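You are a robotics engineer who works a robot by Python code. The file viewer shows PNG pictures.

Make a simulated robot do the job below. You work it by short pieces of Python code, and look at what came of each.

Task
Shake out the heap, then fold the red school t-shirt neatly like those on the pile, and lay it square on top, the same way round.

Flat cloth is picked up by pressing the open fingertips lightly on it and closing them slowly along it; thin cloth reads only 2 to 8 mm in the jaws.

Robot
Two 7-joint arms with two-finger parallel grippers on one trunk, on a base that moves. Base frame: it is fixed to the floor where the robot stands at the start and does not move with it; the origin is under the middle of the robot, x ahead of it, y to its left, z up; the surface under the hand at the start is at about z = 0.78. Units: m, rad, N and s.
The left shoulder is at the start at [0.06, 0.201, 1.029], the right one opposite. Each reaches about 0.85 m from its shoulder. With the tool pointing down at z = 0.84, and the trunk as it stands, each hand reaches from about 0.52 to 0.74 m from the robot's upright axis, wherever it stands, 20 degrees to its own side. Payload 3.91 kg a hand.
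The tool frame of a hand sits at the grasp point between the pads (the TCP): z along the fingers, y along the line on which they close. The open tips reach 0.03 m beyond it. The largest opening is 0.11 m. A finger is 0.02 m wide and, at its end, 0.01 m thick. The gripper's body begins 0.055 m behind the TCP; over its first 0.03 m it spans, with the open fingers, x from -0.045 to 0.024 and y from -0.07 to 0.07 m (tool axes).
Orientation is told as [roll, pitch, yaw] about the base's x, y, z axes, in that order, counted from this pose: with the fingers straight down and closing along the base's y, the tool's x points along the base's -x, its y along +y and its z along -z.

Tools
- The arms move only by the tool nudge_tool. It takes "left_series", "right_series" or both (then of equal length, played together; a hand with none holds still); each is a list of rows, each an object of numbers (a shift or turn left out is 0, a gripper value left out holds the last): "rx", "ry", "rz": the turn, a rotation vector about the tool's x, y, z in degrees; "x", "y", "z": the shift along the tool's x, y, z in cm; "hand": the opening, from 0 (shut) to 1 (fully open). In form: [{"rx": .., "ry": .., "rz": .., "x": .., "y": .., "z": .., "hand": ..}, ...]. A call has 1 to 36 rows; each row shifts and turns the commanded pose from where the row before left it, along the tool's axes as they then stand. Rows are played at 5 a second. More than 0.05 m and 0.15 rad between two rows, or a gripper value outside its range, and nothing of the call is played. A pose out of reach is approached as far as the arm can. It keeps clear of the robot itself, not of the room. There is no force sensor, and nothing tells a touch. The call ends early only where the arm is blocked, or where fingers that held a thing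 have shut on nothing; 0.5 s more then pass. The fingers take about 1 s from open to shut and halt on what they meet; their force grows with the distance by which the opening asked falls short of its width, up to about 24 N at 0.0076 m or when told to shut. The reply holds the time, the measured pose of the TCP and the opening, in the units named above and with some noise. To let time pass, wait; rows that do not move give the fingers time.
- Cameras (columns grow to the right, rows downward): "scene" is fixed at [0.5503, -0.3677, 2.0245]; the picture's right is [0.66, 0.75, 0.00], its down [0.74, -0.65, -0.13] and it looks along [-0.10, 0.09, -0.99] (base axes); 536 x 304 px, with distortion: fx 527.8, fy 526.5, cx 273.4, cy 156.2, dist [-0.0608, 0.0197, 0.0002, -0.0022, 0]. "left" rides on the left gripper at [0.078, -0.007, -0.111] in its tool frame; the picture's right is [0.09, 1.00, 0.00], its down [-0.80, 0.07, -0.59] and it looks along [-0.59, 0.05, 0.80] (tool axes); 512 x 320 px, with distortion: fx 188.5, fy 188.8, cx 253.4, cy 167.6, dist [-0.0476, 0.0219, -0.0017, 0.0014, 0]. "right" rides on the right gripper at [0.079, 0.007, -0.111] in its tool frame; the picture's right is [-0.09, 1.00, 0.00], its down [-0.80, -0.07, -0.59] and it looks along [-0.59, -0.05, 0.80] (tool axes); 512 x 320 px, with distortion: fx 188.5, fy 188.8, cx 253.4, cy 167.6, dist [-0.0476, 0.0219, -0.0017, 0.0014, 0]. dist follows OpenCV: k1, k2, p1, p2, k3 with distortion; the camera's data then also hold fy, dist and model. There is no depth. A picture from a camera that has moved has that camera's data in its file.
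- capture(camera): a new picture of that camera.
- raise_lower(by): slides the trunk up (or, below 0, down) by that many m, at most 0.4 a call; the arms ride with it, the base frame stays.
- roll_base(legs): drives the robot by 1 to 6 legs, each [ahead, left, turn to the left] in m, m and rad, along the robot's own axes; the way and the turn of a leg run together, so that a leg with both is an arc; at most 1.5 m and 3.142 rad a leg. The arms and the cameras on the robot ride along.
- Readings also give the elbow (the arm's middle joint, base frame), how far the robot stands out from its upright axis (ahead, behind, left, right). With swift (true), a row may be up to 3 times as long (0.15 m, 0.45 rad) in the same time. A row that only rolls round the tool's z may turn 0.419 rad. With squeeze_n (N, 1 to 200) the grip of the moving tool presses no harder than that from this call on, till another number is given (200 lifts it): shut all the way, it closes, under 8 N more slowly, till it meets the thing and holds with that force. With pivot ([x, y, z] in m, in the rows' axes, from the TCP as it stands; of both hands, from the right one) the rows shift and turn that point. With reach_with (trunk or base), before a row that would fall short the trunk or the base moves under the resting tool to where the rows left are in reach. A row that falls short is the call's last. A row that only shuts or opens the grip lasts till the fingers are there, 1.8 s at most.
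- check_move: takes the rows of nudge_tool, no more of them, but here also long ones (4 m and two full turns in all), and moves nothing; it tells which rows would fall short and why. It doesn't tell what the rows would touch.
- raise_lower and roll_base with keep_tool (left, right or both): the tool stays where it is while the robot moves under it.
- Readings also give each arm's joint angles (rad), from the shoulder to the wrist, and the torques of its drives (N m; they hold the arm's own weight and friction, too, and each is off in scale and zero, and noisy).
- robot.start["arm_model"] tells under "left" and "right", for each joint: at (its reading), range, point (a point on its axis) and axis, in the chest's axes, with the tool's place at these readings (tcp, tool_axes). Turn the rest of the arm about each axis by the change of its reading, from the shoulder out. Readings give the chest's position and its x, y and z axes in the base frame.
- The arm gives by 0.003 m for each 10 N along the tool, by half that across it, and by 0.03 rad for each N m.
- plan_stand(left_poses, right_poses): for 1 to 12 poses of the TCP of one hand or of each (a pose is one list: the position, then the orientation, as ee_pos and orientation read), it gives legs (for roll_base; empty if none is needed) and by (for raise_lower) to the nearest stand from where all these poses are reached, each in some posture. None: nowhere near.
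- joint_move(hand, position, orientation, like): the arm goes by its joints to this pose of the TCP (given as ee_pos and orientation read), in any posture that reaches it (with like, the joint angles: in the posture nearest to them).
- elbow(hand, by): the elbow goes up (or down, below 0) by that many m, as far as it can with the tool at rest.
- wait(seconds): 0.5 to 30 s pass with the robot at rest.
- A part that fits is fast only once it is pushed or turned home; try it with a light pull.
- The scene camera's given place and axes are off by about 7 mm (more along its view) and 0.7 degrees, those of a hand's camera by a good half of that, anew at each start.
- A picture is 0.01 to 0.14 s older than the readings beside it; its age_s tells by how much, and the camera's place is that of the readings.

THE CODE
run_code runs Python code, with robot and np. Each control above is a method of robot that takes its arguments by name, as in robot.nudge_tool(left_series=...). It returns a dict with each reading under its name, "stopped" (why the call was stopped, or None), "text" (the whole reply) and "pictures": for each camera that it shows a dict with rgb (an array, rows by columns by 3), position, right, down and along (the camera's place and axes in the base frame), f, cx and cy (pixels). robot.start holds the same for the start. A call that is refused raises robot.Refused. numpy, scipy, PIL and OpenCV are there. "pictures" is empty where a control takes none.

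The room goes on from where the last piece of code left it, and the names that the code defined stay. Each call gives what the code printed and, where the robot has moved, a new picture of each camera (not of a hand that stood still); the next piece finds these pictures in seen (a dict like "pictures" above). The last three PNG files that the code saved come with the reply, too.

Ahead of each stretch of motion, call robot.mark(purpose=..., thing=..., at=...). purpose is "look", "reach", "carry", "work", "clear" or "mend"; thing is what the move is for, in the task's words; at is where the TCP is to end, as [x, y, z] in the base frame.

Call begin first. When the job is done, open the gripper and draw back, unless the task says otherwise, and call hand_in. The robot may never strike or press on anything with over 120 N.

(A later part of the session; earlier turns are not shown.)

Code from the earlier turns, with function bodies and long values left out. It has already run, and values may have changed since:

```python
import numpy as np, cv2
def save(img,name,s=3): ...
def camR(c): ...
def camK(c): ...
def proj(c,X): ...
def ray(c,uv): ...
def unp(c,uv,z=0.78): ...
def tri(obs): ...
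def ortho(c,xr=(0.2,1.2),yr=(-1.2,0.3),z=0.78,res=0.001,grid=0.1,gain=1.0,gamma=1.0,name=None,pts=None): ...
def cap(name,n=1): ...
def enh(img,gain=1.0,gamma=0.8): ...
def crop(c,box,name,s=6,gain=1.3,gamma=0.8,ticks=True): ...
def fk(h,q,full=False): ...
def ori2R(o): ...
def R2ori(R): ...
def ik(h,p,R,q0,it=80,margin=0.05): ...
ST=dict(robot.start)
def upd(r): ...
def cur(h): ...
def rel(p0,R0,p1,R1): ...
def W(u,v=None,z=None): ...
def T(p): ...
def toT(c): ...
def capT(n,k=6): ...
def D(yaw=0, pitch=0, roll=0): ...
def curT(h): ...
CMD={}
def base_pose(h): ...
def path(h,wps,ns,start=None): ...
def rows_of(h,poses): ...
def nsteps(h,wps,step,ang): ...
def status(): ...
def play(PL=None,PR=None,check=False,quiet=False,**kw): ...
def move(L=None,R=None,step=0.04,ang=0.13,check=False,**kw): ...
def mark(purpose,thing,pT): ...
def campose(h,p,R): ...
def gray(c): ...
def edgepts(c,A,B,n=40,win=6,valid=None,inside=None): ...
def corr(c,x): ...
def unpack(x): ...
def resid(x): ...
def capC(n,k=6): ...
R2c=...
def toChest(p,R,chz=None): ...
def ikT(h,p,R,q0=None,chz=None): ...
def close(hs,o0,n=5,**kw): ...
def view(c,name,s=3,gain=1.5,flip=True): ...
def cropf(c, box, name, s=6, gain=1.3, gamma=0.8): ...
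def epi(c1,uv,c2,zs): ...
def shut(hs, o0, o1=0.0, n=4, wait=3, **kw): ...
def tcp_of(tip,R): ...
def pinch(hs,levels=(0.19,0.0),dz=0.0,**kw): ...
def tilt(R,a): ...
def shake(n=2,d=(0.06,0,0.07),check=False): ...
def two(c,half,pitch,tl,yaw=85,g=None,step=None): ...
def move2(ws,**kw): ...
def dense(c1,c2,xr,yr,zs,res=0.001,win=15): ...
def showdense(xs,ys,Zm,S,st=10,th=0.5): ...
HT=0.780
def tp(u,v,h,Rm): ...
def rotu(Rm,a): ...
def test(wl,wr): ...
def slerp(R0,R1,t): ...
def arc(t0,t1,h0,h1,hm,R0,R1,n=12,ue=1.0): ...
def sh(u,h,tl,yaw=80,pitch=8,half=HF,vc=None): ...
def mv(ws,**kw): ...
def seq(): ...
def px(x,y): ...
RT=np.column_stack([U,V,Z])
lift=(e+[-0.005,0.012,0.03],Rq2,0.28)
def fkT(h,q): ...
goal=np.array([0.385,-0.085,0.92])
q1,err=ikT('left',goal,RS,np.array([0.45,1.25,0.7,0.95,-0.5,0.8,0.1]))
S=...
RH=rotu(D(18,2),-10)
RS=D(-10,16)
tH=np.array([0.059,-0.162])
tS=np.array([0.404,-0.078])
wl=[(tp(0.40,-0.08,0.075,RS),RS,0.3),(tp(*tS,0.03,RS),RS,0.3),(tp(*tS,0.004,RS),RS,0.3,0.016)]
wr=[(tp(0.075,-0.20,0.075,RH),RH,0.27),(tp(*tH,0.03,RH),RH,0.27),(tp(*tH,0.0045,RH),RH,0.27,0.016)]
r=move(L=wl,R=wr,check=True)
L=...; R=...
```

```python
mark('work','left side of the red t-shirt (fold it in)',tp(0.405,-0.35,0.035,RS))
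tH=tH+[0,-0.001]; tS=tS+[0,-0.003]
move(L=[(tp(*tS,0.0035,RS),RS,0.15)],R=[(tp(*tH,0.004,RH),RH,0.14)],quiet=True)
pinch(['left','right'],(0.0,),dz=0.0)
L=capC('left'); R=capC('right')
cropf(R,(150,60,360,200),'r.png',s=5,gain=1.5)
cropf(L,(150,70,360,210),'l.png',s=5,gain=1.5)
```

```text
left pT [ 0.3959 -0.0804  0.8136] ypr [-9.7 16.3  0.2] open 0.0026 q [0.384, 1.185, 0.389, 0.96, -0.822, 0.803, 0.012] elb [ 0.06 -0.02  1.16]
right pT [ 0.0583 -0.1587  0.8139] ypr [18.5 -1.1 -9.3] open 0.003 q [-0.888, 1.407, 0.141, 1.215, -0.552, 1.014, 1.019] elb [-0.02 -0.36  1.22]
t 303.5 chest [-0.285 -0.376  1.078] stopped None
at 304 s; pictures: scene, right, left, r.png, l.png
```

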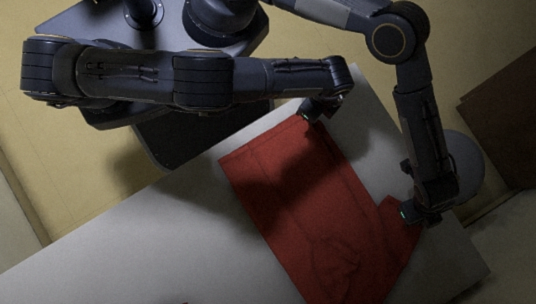

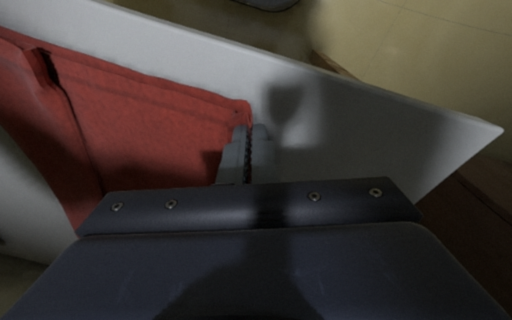

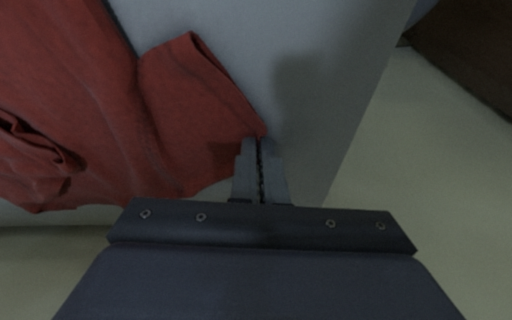

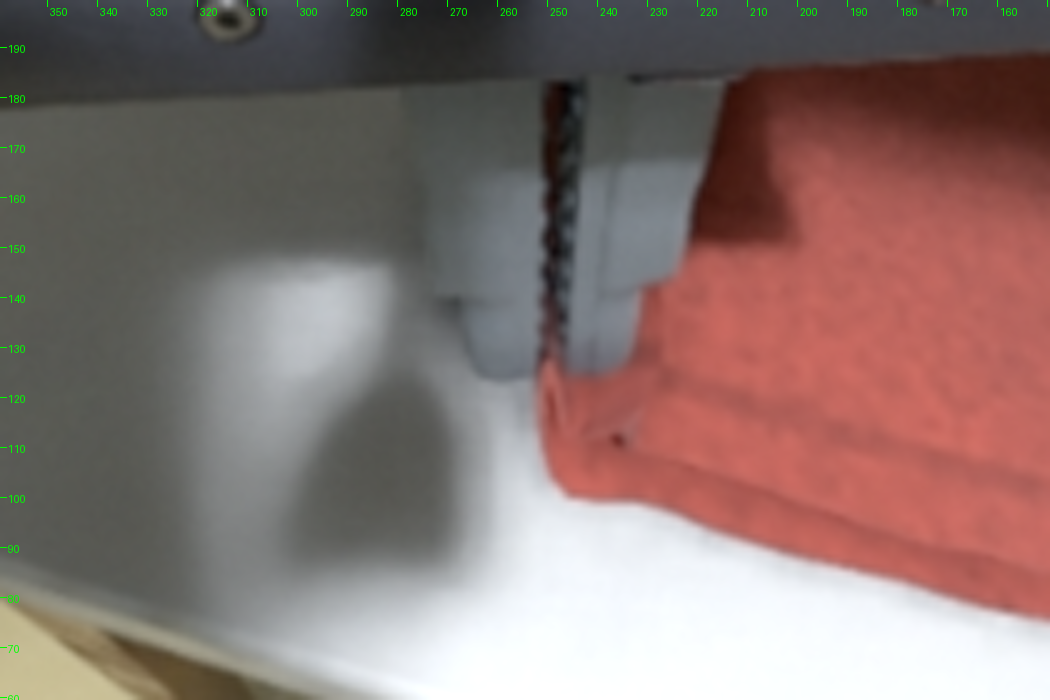

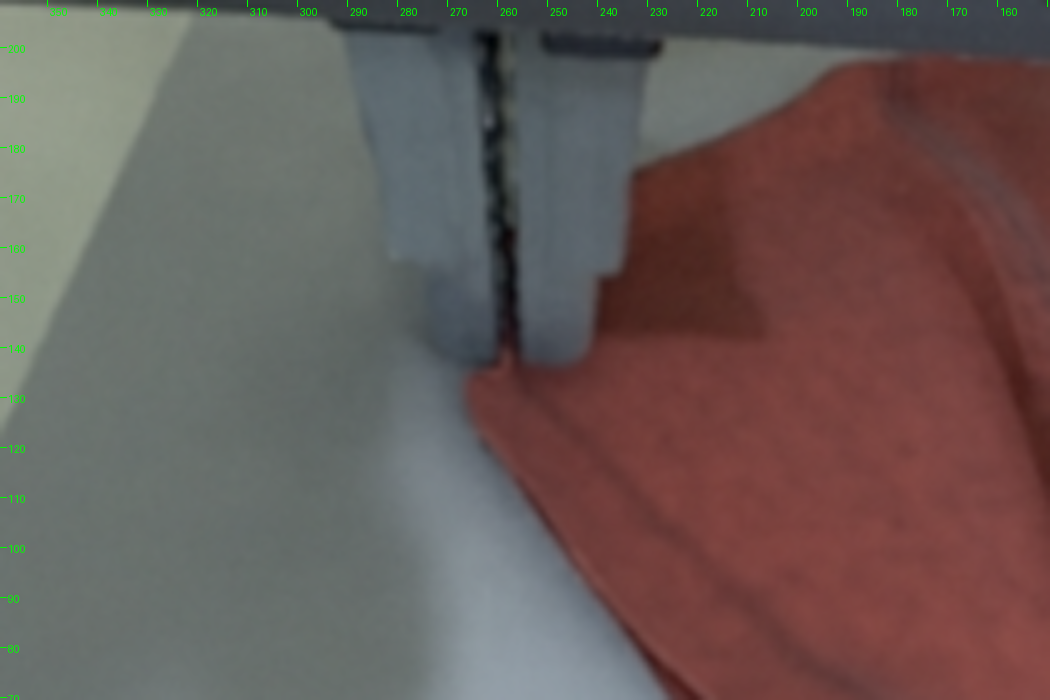

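```python
RH1=rotu(D(18,2),38); RS1=rotu(D(-14,26),28)
wl=arc(tS,(0.407,-0.340),0.004,0.042,0.085,RS,RS1,n=12,ue=2.5)
wr=arc(tH,(0.056,-0.275),0.004,0.024,0.040,RH,RH1,n=12,ue=2.5)
r=move(L=wl,R=wr,check=True); print(r['text'][:400])
if 'every row' in r['text']:
    move(L=wl,R=wr)
    L=capC('left'); R=capC('right'); S=capC('scene')
    ortho(S,xr=(-0.05,0.6),yr=(-0.7,0.0),z=HT+0.008,res=0.0007,grid=0.05,gain=1.5,name='o.png')
    view(L,'l.png',s=2); view(R,'r.png',s=2)
```

```text
12 rows: every row is in reach
every row is in reach
left pT [ 0.395  -0.3514  0.8482] ypr [-24.1  16.7  28.3] open 0.0026 q [-0.325, 1.377, 0.105, 0.89, -1.162, 1.004, 0.648] elb [ 0.09 -0.26  1.18]
right pT [ 0.0555 -0.2933  0.827 ] ypr [13.2 12.6 37. ] open 0.0026 q [-0.216, 1.052, 0.213, 2.08, -0.794, -0.162, 0.791] elb [ 0.06 -0.58  1.26]
t 307.0 chest [-0.285 -0.378  1.078] stopped None
at 307 s; pictures: scene, right, left, o.png, l.png, r.png
```

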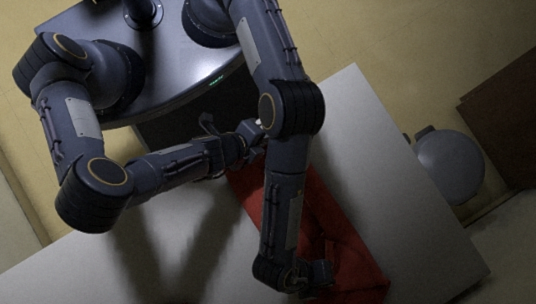

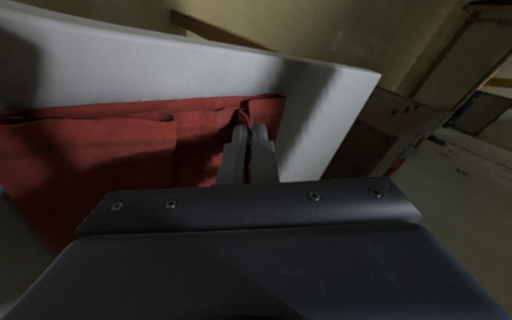

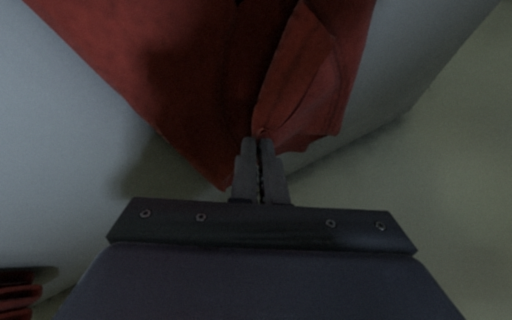

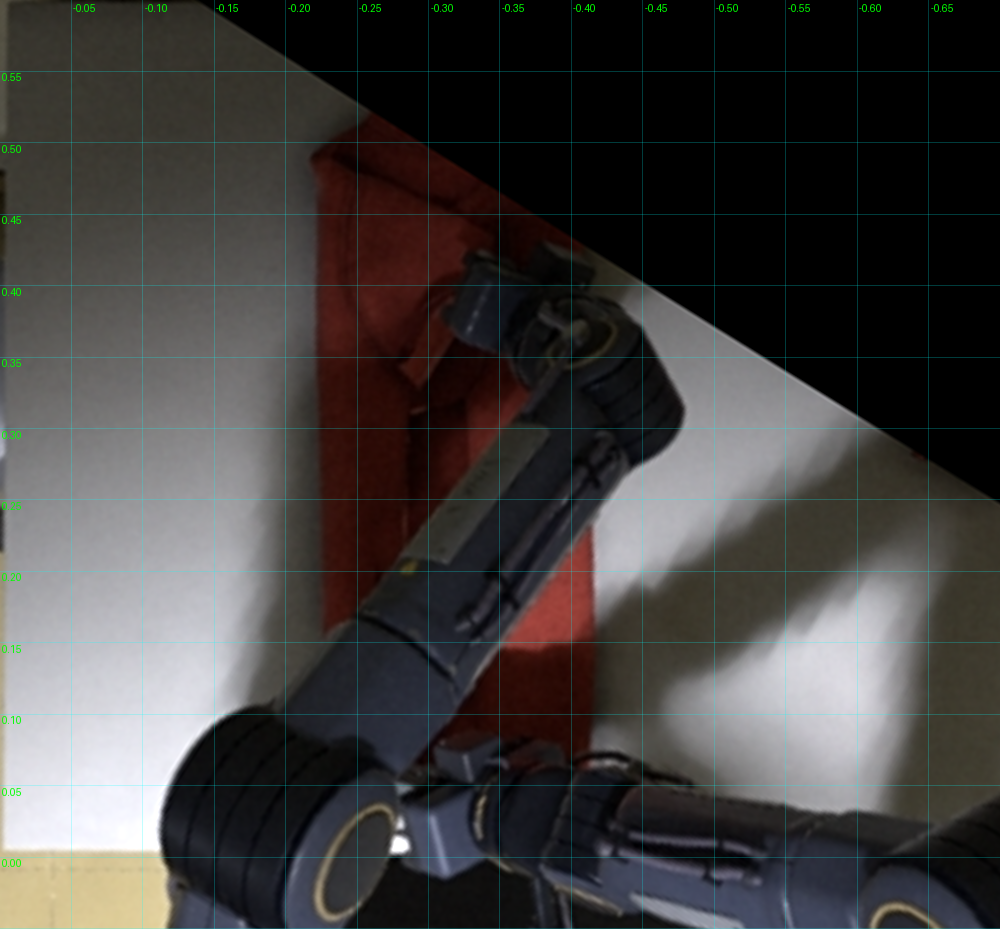

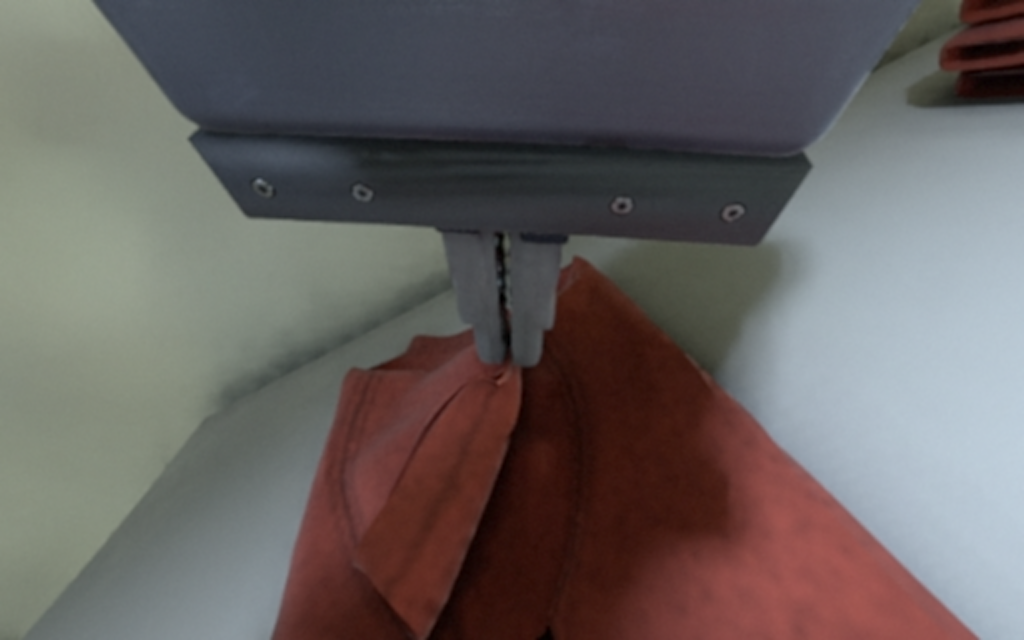

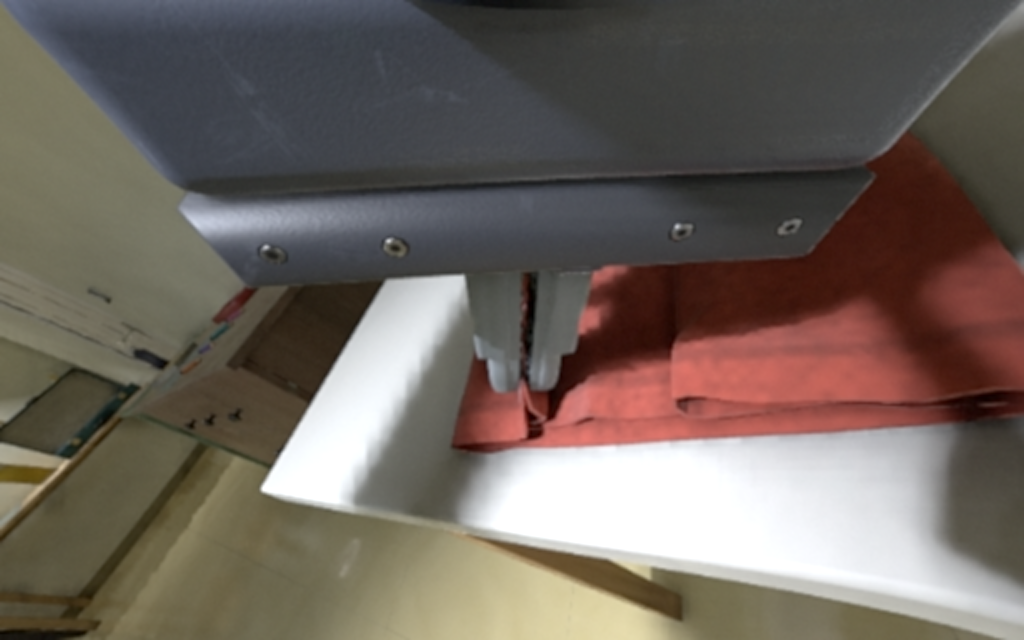

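```python
cropf(R,(215,80,300,135),'r.png',s=12,gain=1.3)
cropf(L,(230,0,390,150),'l.png',s=6,gain=2.0)
print('hem fold corner',np.round(unp(R,px(453,446),HT+0.004),3), np.round(unp(R,px(470,365),HT+0.006),3), np.round(unp(R,px(528,437),HT+0.010),3))
ortho(S,xr=(0.15,0.52),yr=(-0.43,-0.18),z=HT+0.012,res=0.0004,grid=0.02,gain=2.6,name='o.png')
```

```text
hem fold corner [[ 0.034 -0.222  0.784]] [[ 0.079 -0.216  0.786]] [[ 0.034 -0.272  0.79 ]]
at 307 s; pictures: r.png, l.png, o.png
```

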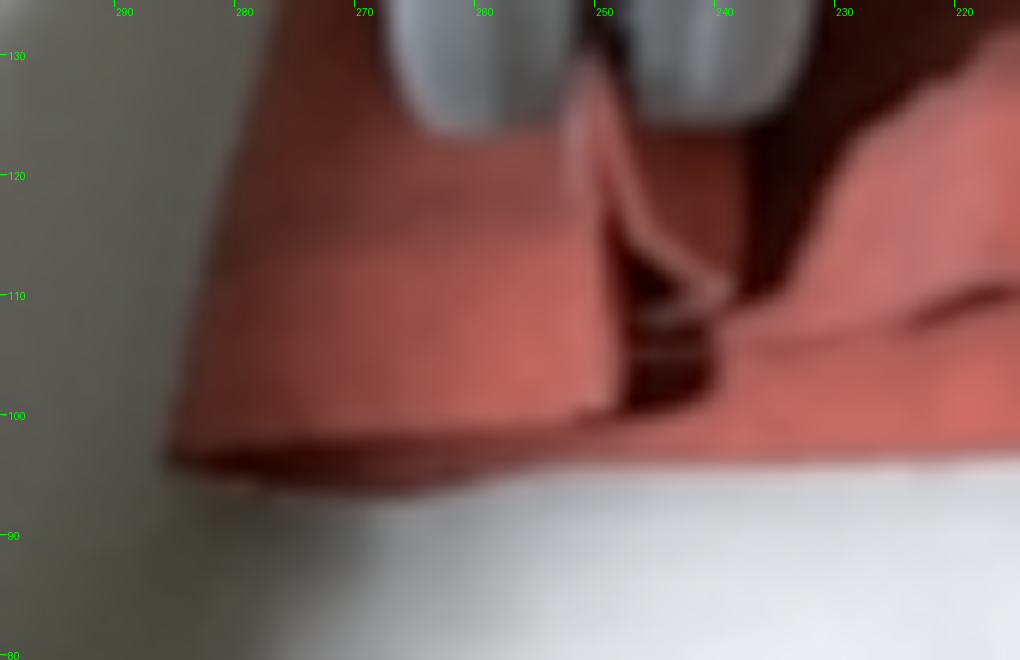

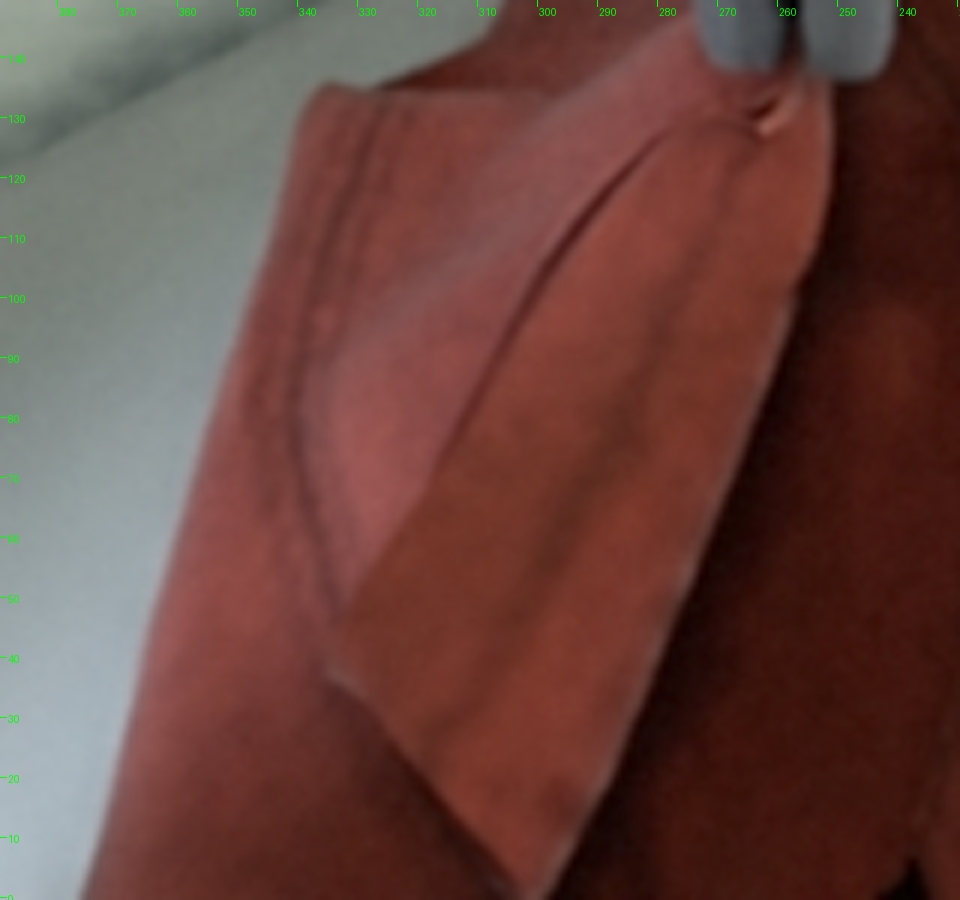

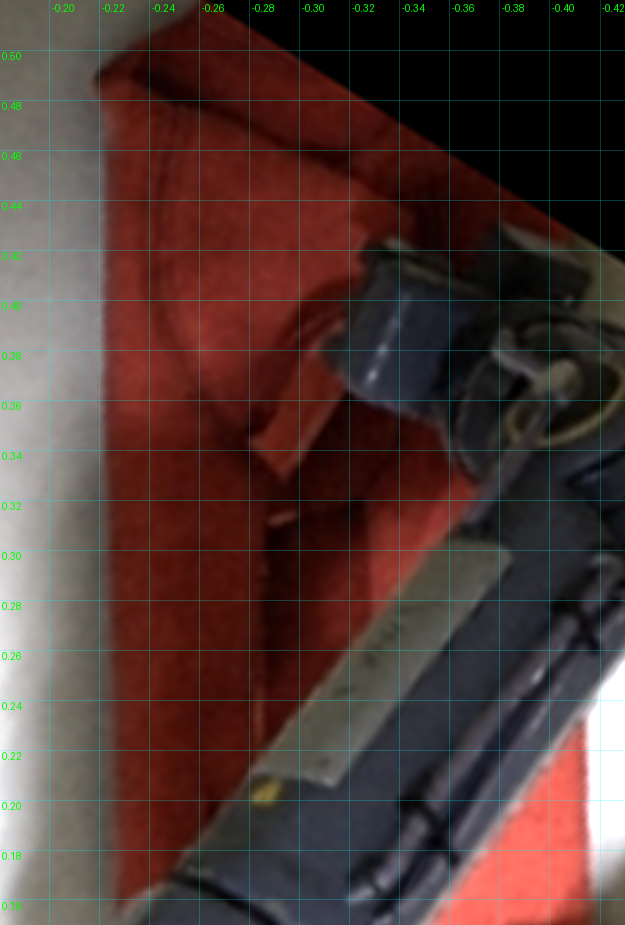

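```python
RS2=rotu(D(-10,24),43)
a=tp(0.408,-0.345,0.033,RS2); b=tp(0.056,-0.272,0.018,RH1)
r=move(L=[(a,RS2)],R=[(b,RH1)],step=0.012,ang=0.08,check=True); print(r['text'][:200])
if 'every row' in r['text']:
    move(L=[(a,RS2)],R=[(b,RH1)],step=0.012,ang=0.08)
    L=capC('left'); R=capC('right'); S=capC('scene')
    ortho(S,xr=(0.15,0.52),yr=(-0.43,-0.18),z=HT+0.012,res=0.0004,grid=0.02,gain=2.6,name='o.png')
    view(L,'l.png',s=2,gain=2)
```

```text
4 rows: every row is in reach
every row is in reach
left pT [ 0.3973 -0.3628  0.8351] ypr [-23.3  11.1  43.3] open 0.0026 q [-0.431, 1.62, 0.01, 0.546, -1.182, 1.278, 0.586] elb [ 0.08 -0.32  1.11]
right pT [ 0.0551 -0.2912  0.8211] ypr [13.2 12.6 37. ] open 0.0026 q [-0.23, 1.072, 0.197, 2.073, -0.785, -0.18, 0.785] elb [ 0.06 -0.57  1.25]
t 309.3 chest [-0.285 -0.378  1.078] stopped None
at 310 s; pictures: scene, right, left, o.png, l.png
```

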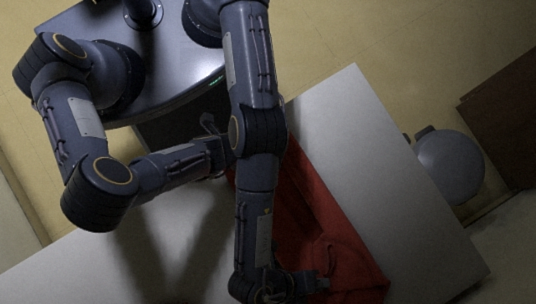

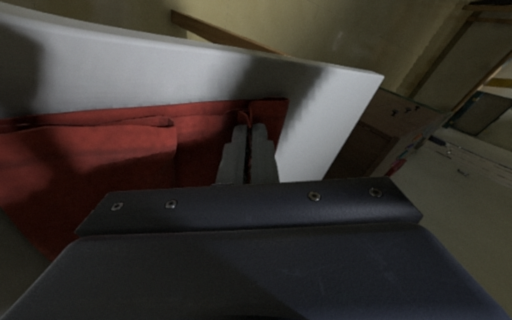

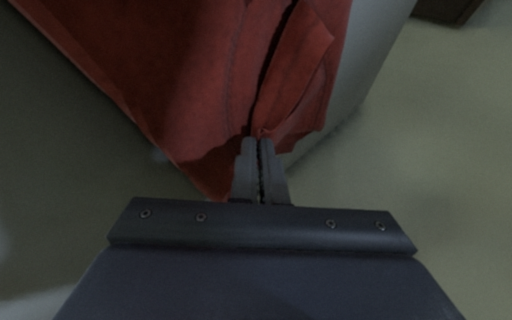

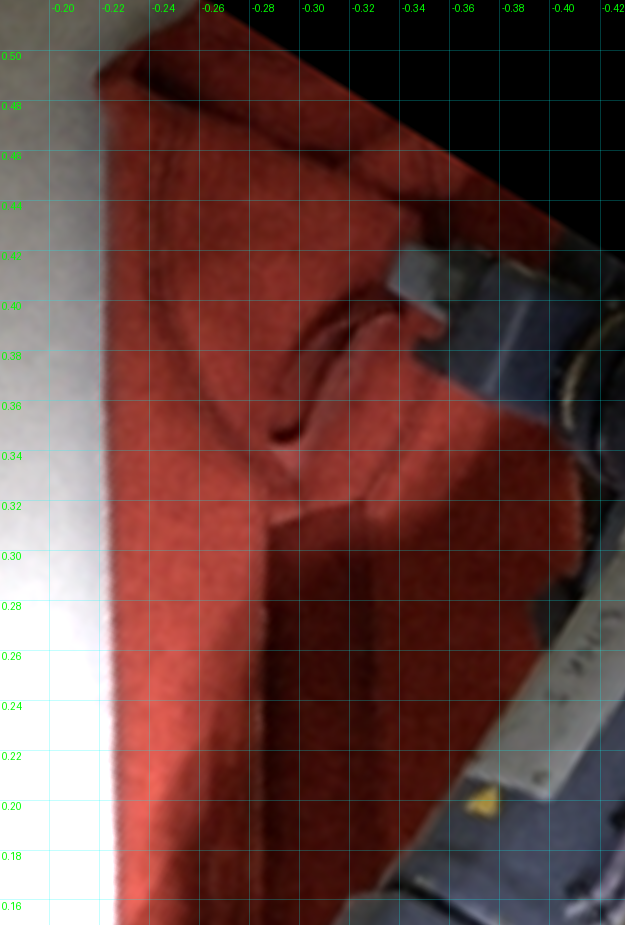

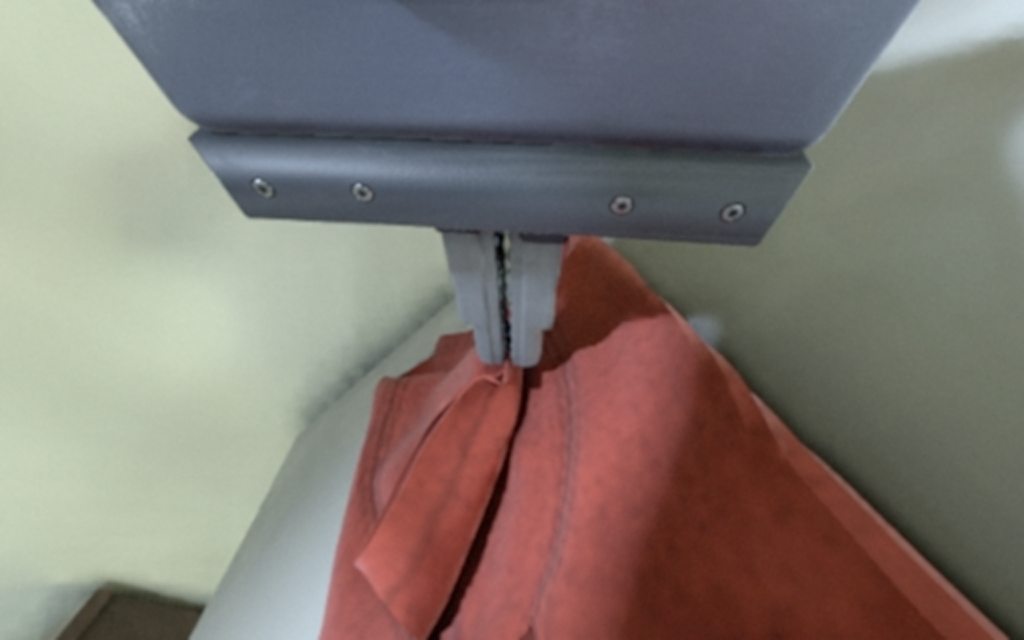

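```python
mark('clear','left side of the red t-shirt',np.array([0.36,-0.25,0.92]))
move(L=[(a+[0,-0.004,0.002],RS2,0.18)],R=[(b+[0,-0.005,0.002],RH1,0.2)],quiet=True)
Rm_=rotu(D(-10,24),38)
wl=[(tp(0.402,-0.375,0.038,Rm_),Rm_,0.2),(tp(0.39,-0.36,0.085,rotu(D(-10,20),20)),rotu(D(-10,20),20),0.3),(np.array([0.37,-0.22,0.93]),D(-8,14),0.32)]
wr=[(b+[0,-0.025,0.022],RH1,0.28),(np.array([0.10,-0.42,0.90]),D(15,8),0.3),(np.array([0.28,-0.47,0.93]),D(10,12),0.32)]
r=move(L=wl,R=wr,step=0.035,check=True); print(r['text'][:400])
if 'every row' in r['text']:
    move(L=wl,R=wr,step=0.035)
    L=capC('left'); R=capC('right'); S=capC('scene')
    ortho(S,xr=(-0.05,0.6),yr=(-0.7,0.0),z=HT+0.008,res=0.0007,grid=0.05,gain=1.5,name='o.png')
    view(L,'l.png',s=2,gain=1.8); view(R,'r.png',s=2)
```

```text
12 rows: every row is in reach
every row is in reach
left pT [ 0.3702 -0.2201  0.9313] ypr [-8.  14.2  0.2] open 0.0356 q [0.099, 0.986, 0.377, 1.138, -0.812, 0.969, 0.351] elb [ 0.05 -0.09  1.24]
right pT [ 0.2805 -0.4689  0.9296] ypr [10.3 11.9  0.2] open 0.0356 q [-0.138, 0.84, 0.168, 1.487, -0.675, 0.806, 0.496] elb [ 0.02 -0.63  1.3 ]
t 313.5 chest [-0.285 -0.378  1.078] stopped None
at 314 s; pictures: scene, right, left, o.png, l.png, r.png
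```

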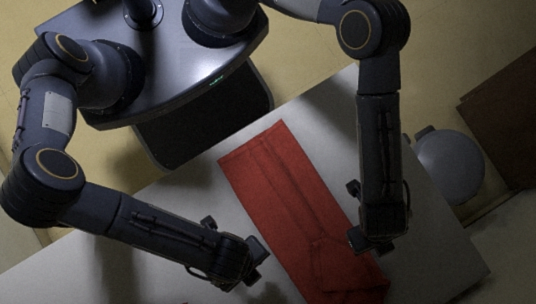

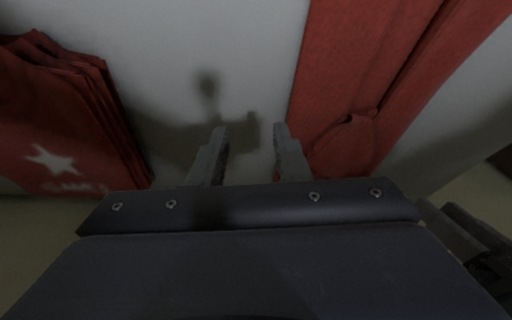

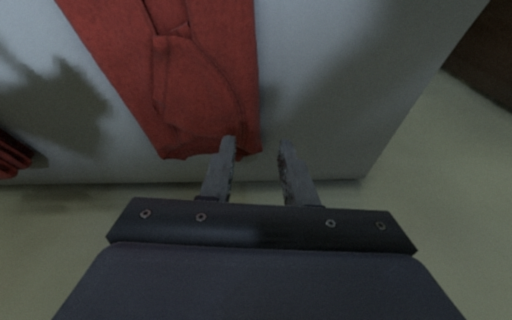

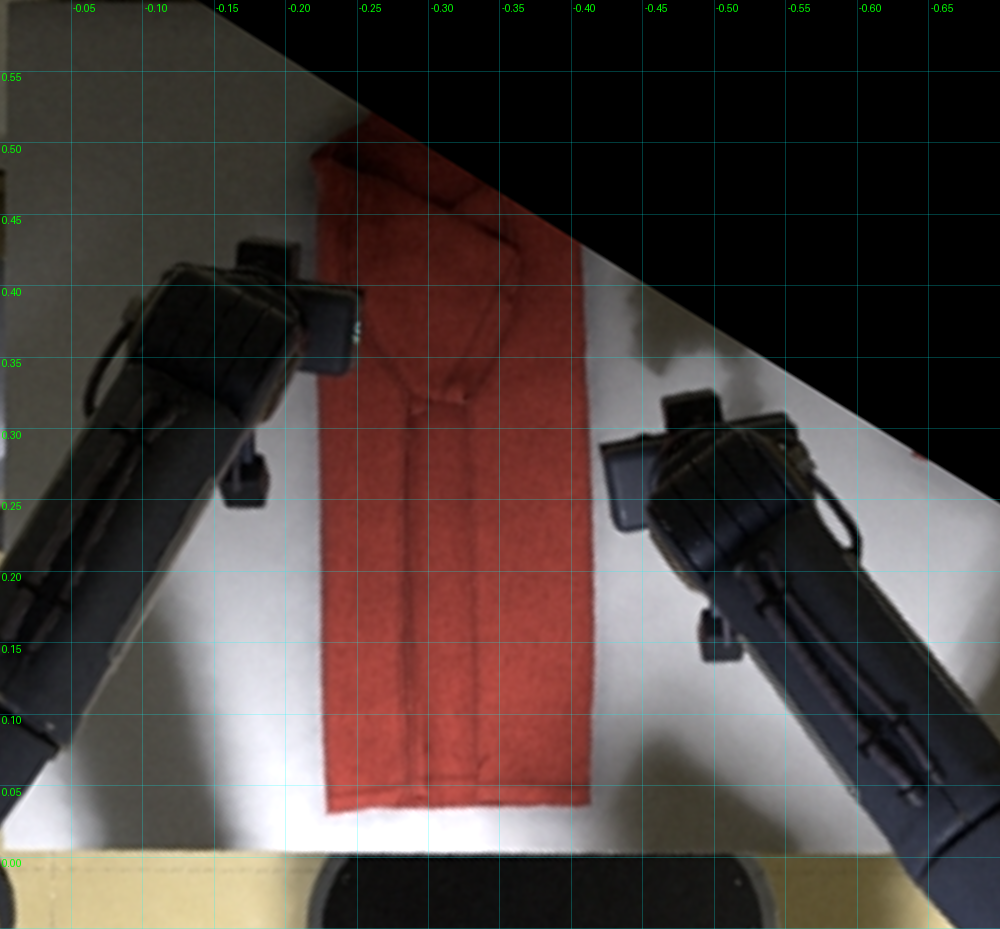

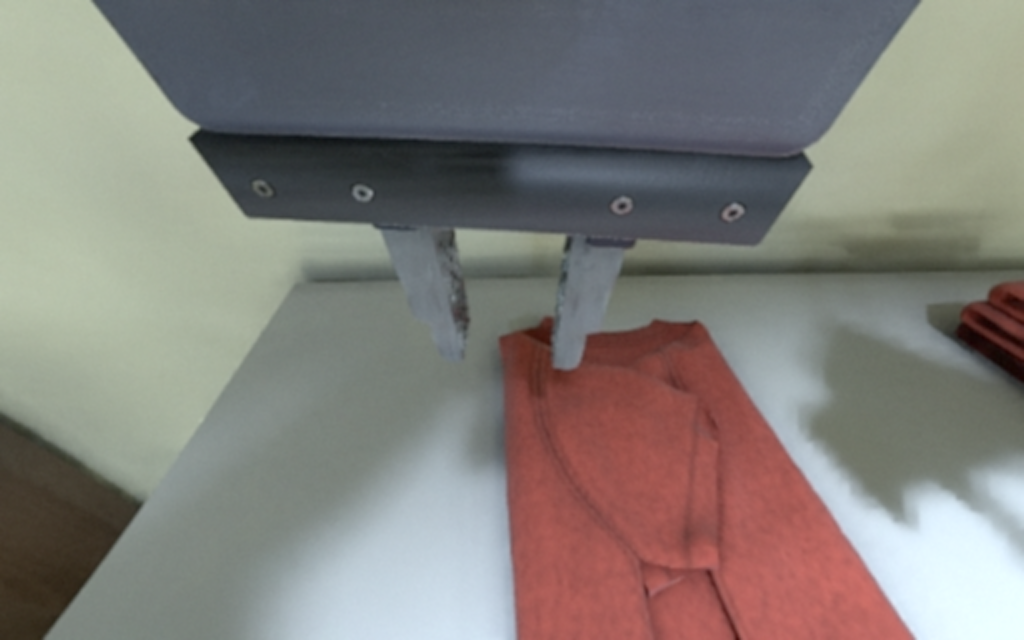

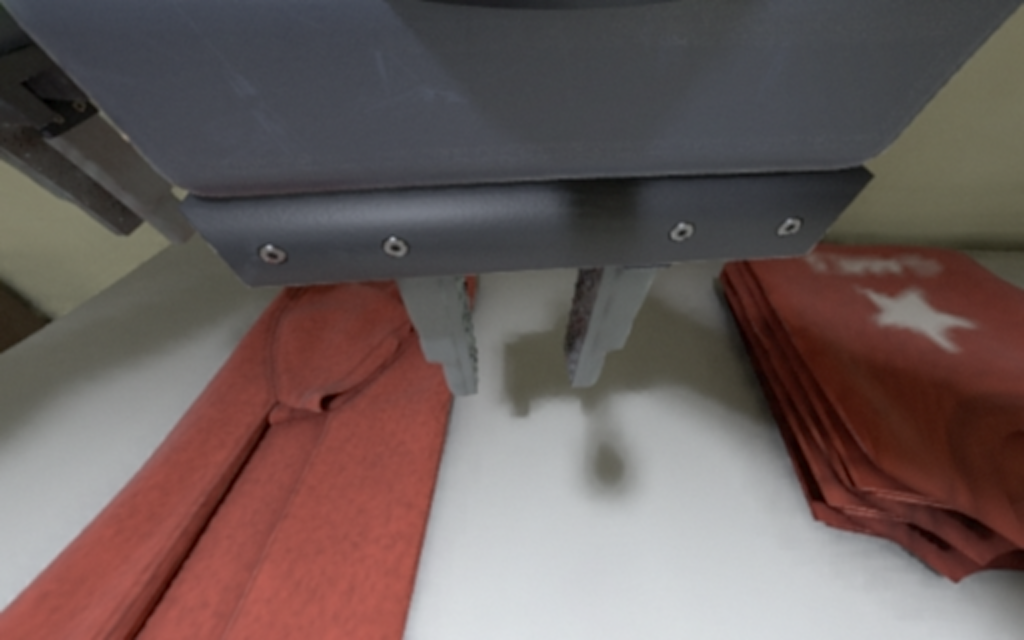

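```python
print(ST['stands out'], ST['trunk travel left (down, up)'])
ortho(L,xr=(0.30,0.56),yr=(-0.46,-0.18),z=HT+0.008,res=0.0003,grid=0.02,gain=2.0,name='l.png')
ortho(R2c,xr=(0.22,0.56),yr=(-0.90,-0.60),z=0.838,res=0.0004,grid=0.02,gain=1.8,name='r.png')
ortho(S,xr=(0.0,0.16),yr=(-0.44,-0.20),z=HT+0.006,res=0.00025,grid=0.02,gain=1.6,name='o.png')
```

```text
[0.69, 0.29, 0.37, 0.32] [-0.522, 0.068]
at 314 s; pictures: l.png, r.png, o.png
```

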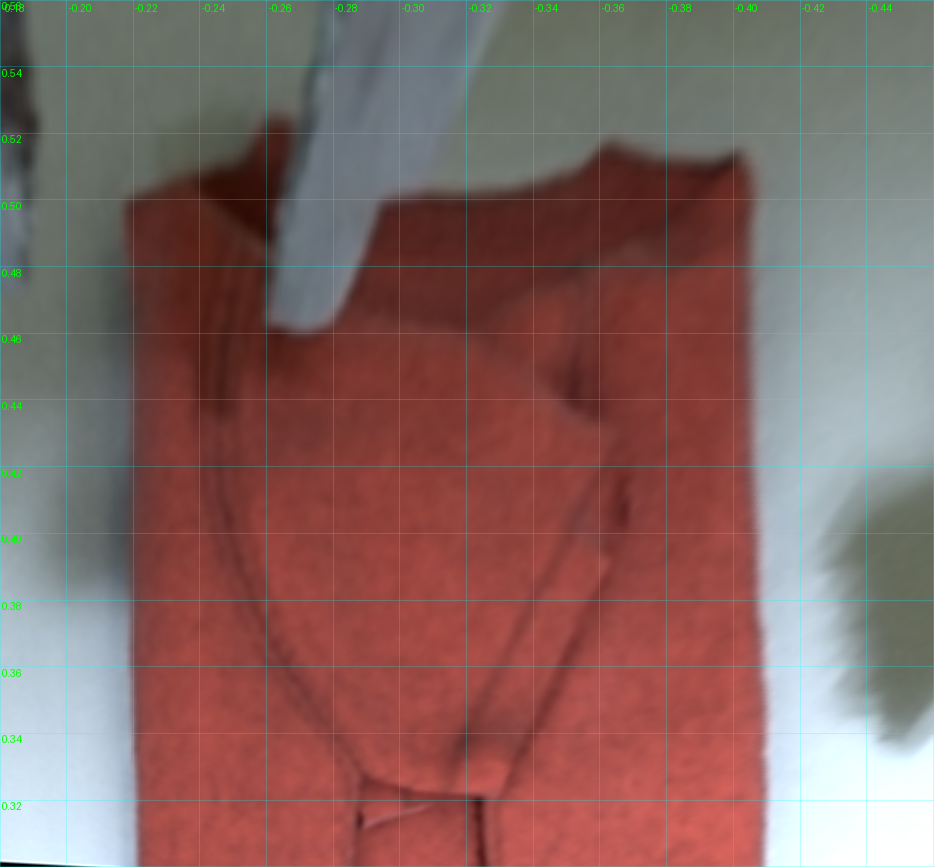

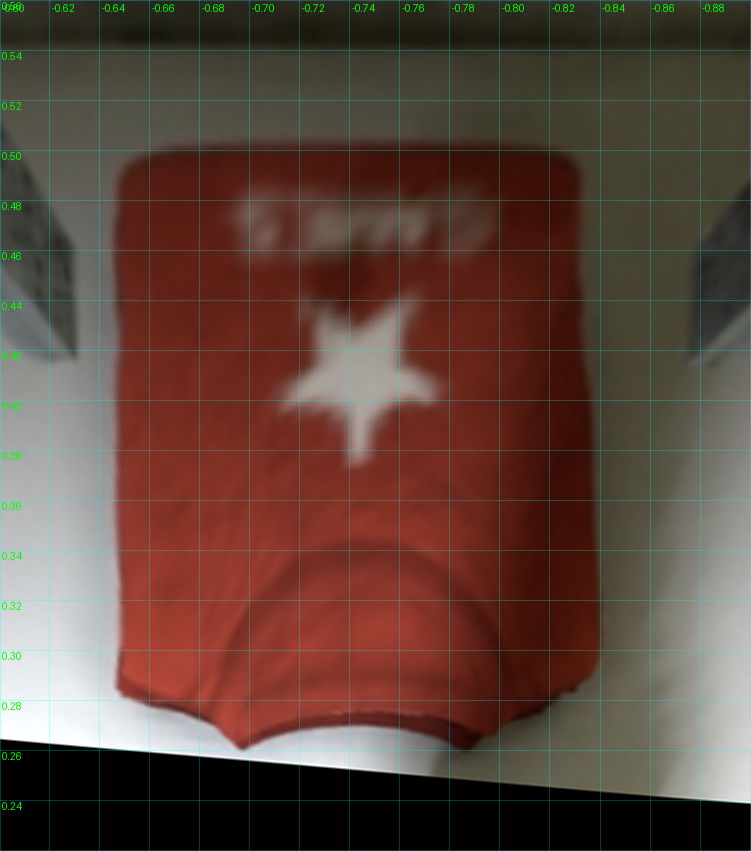

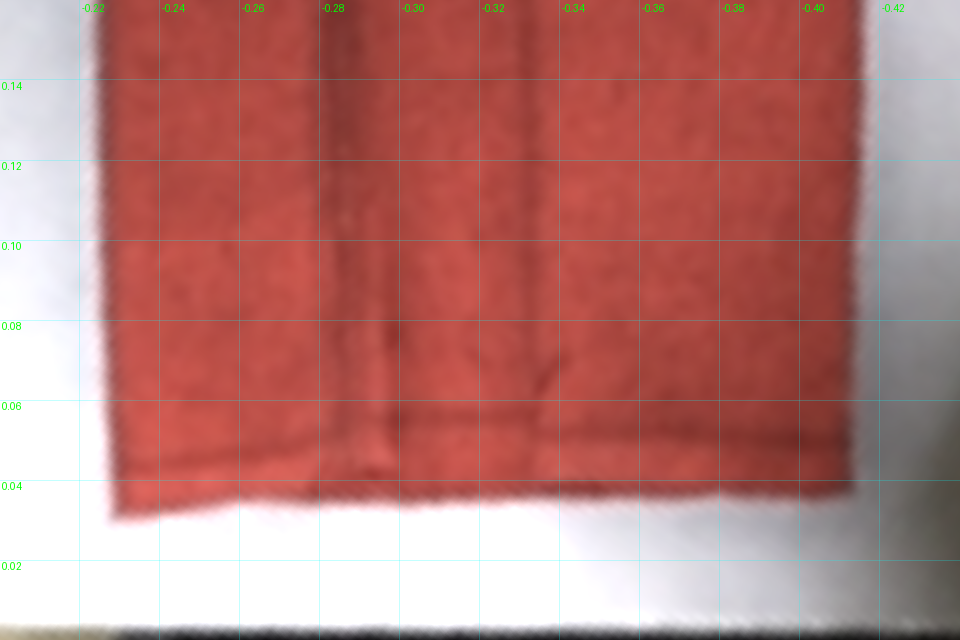

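```python
c0=campose('left',np.array([0.0902,-0.145,0.9145]),D(-85.1,8.1,0.2))
print(type(c0))
try:
    cc=dict(L); cc.update({k:v for k,v in c0.items() if k in('position','right','down','along')})
    led=tri([(cc,px(850,213)),(S,(213,74))]); print('LED',led)
    for q in [(790,210),(870,300),(950,375),(1020,445)]:
        d=ray(cc,px(*q)); d=np.array(d).reshape(-1)[-3:]; o=np.array(cc['position'])
        for uu in [led[0][0],led[0][0]-0.03]:
            t_=(uu-o[0])/d[0]; print(q,np.round(o+t_*d,3),end=' ')
        print()
    for q in [(775,450),(912,347),(810,545),(1020,450)]:
        d=ray(cc,px(*q)); d=np.array(d).reshape(-1)[-3:]; o=np.array(cc['position'])
        t_=(-0.33-o[1])/d[1]; print('column',q,np.round(o+t_*d,3))
except Exception as ex: print('err',ex, c0 if not isinstance(c0,dict) else c0.keys())
```

```text
<class 'dict'>
LED (array([-0.1193, -0.3161,  0.8788]), [array([-0.5, -0. ]), array([0. , 0.2])])
(790, 210) [-0.119 -0.383  0.841] (790, 210) [-0.149 -0.435  0.814] 
(870, 300) [-0.119 -0.254  0.854] (870, 300) [-0.149 -0.285  0.829] 
(950, 375) [-0.119 -0.191  0.864] (950, 375) [-0.149 -0.212  0.841] 
(1020, 445) [-0.119 -0.155  0.867] (1020, 445) [-0.149 -0.17   0.845] 
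column (775, 450) [-0.25  -0.33   0.508]
column (912, 347) [-0.261 -0.33   0.743]
column (810, 545) [-0.49  -0.33   0.151]
column (1020, 450) [-0.463 -0.33   0.603]
at 314 s; pictures: none, as the robot has not moved
```

```python
def pr(u,h,tl,vl,vr,pitch=12,yaw=88,ur=None,hand=None,step=None):
    Rl=tilt(D(-yaw,pitch),tl); Rr=tilt(D(yaw,pitch),tl)
    ex=() if hand is None else ((hand,) if step is None else (hand,step))
    return (tp(u,vl,h,Rl),Rl)+ex,(tp(u if ur is None else ur,vr,h,Rr),Rr)+ex
VL,VR=-0.248,-0.393
ws=[pr(0.06,0.075,3,VL+0.01,VR-0.01,hand=0.3),pr(0.040,0.03,4,VL,VR,ur=0.043,hand=0.3),pr(0.040,0.0055,4,VL,VR,ur=0.043,hand=0.3,step=0.014)]
r=mv(ws,check=True); print(r['text'][:400])
if 'every row' in r['text']:
    mark('reach','hem of the red t-shirt',ws[-1][0][0])
    mv(ws)
    L=capC('left'); R=capC('right')
    cropf(R,(150,60,360,200),'r.png',s=5,gain=1.3)
    cropf(L,(150,70,360,210),'l.png',s=5,gain=1.3)
```

```text
15 rows: every row is in reach
every row is in reach
left pT [ 0.0385 -0.2441  0.8145] ypr [-88.7  12.1   4.3] open 0.0327 q [0.347, 0.812, 0.391, 2.337, -1.726, 0.419, 0.084] elb [ 0.   -0.02  1.27]
right pT [ 0.0412 -0.3991  0.8152] ypr [89.  12.3 -3.9] open 0.0327 q [-0.339, 0.915, 0.072, 2.206, -1.557, 0.209, 0.374] elb [ 0.02 -0.57  1.3 ]
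t 317.6 chest [-0.286 -0.377  1.077] stopped None
at 318 s; pictures: scene, right, left, r.png, l.png
```

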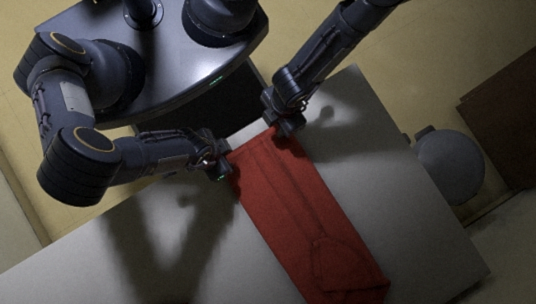

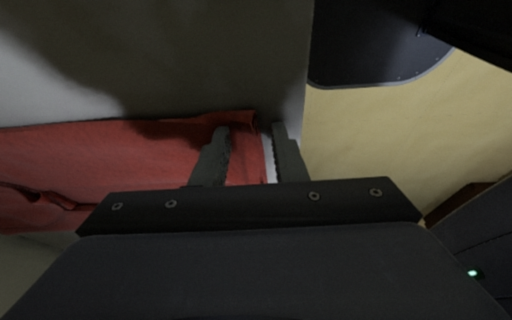

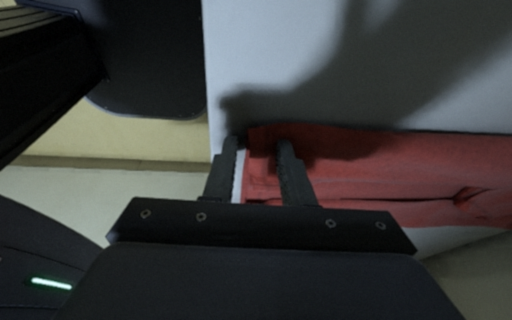

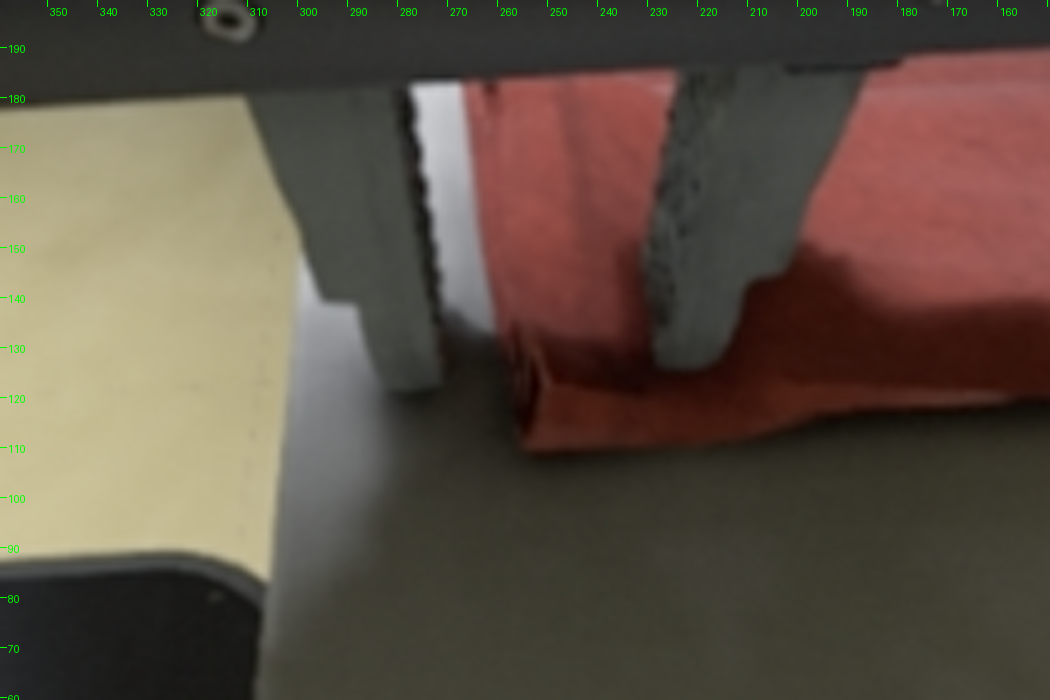

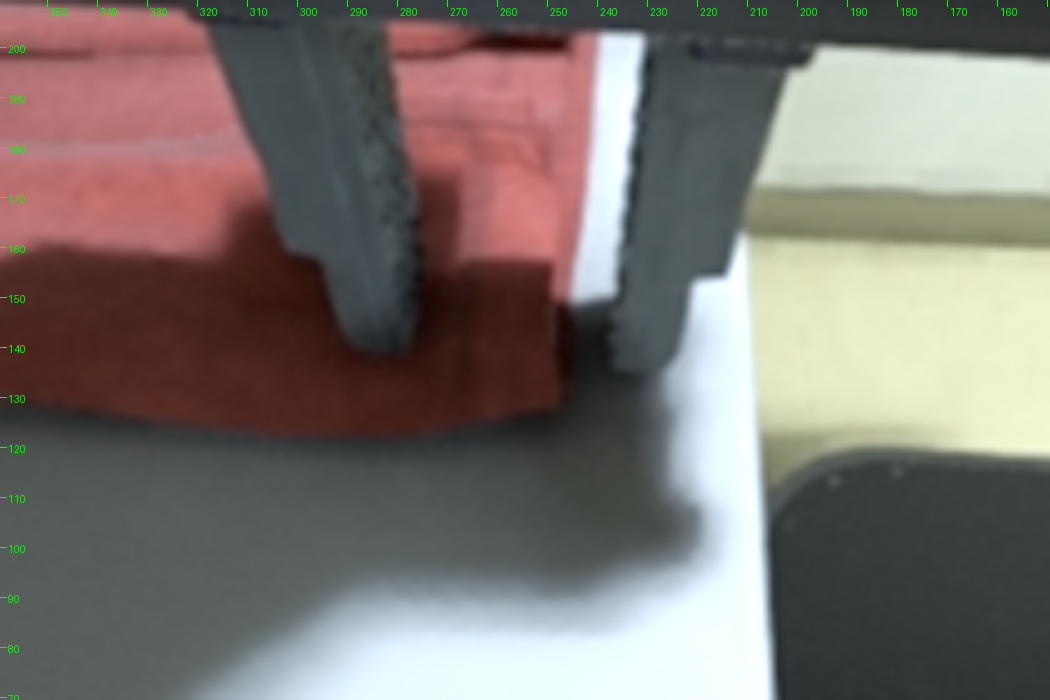

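```python
mark('work','red t-shirt (fold it in half)',tp(0.485,VL,0.03,D(-88,12)))
mv([pr(0.044,0.0045,4,VL,VR,ur=0.047,hand=0.16)],quiet=True)
pinch(['left','right'],(0.0,),dz=0.0)
L=capC('left'); R=capC('right')
cropf(R,(150,60,360,200),'r.png',s=5,gain=1.3)
cropf(L,(150,70,360,210),'l.png',s=5,gain=1.3)
```

```text
left pT [ 0.0424 -0.2448  0.8148] ypr [-88.8  11.9   4.4] open 0.004 q [0.34, 0.812, 0.387, 2.323, -1.696, 0.419, 0.058] elb [ 0.01 -0.02  1.27]
right pT [ 0.0445 -0.399   0.8148] ypr [89.1 12.3 -4.1] open 0.0033 q [-0.333, 0.918, 0.075, 2.196, -1.529, 0.213, 0.339] elb [ 0.02 -0.57  1.3 ]
t 319.6 chest [-0.286 -0.377  1.077] stopped None
at 320 s; pictures: scene, right, left, r.png, l.png
```

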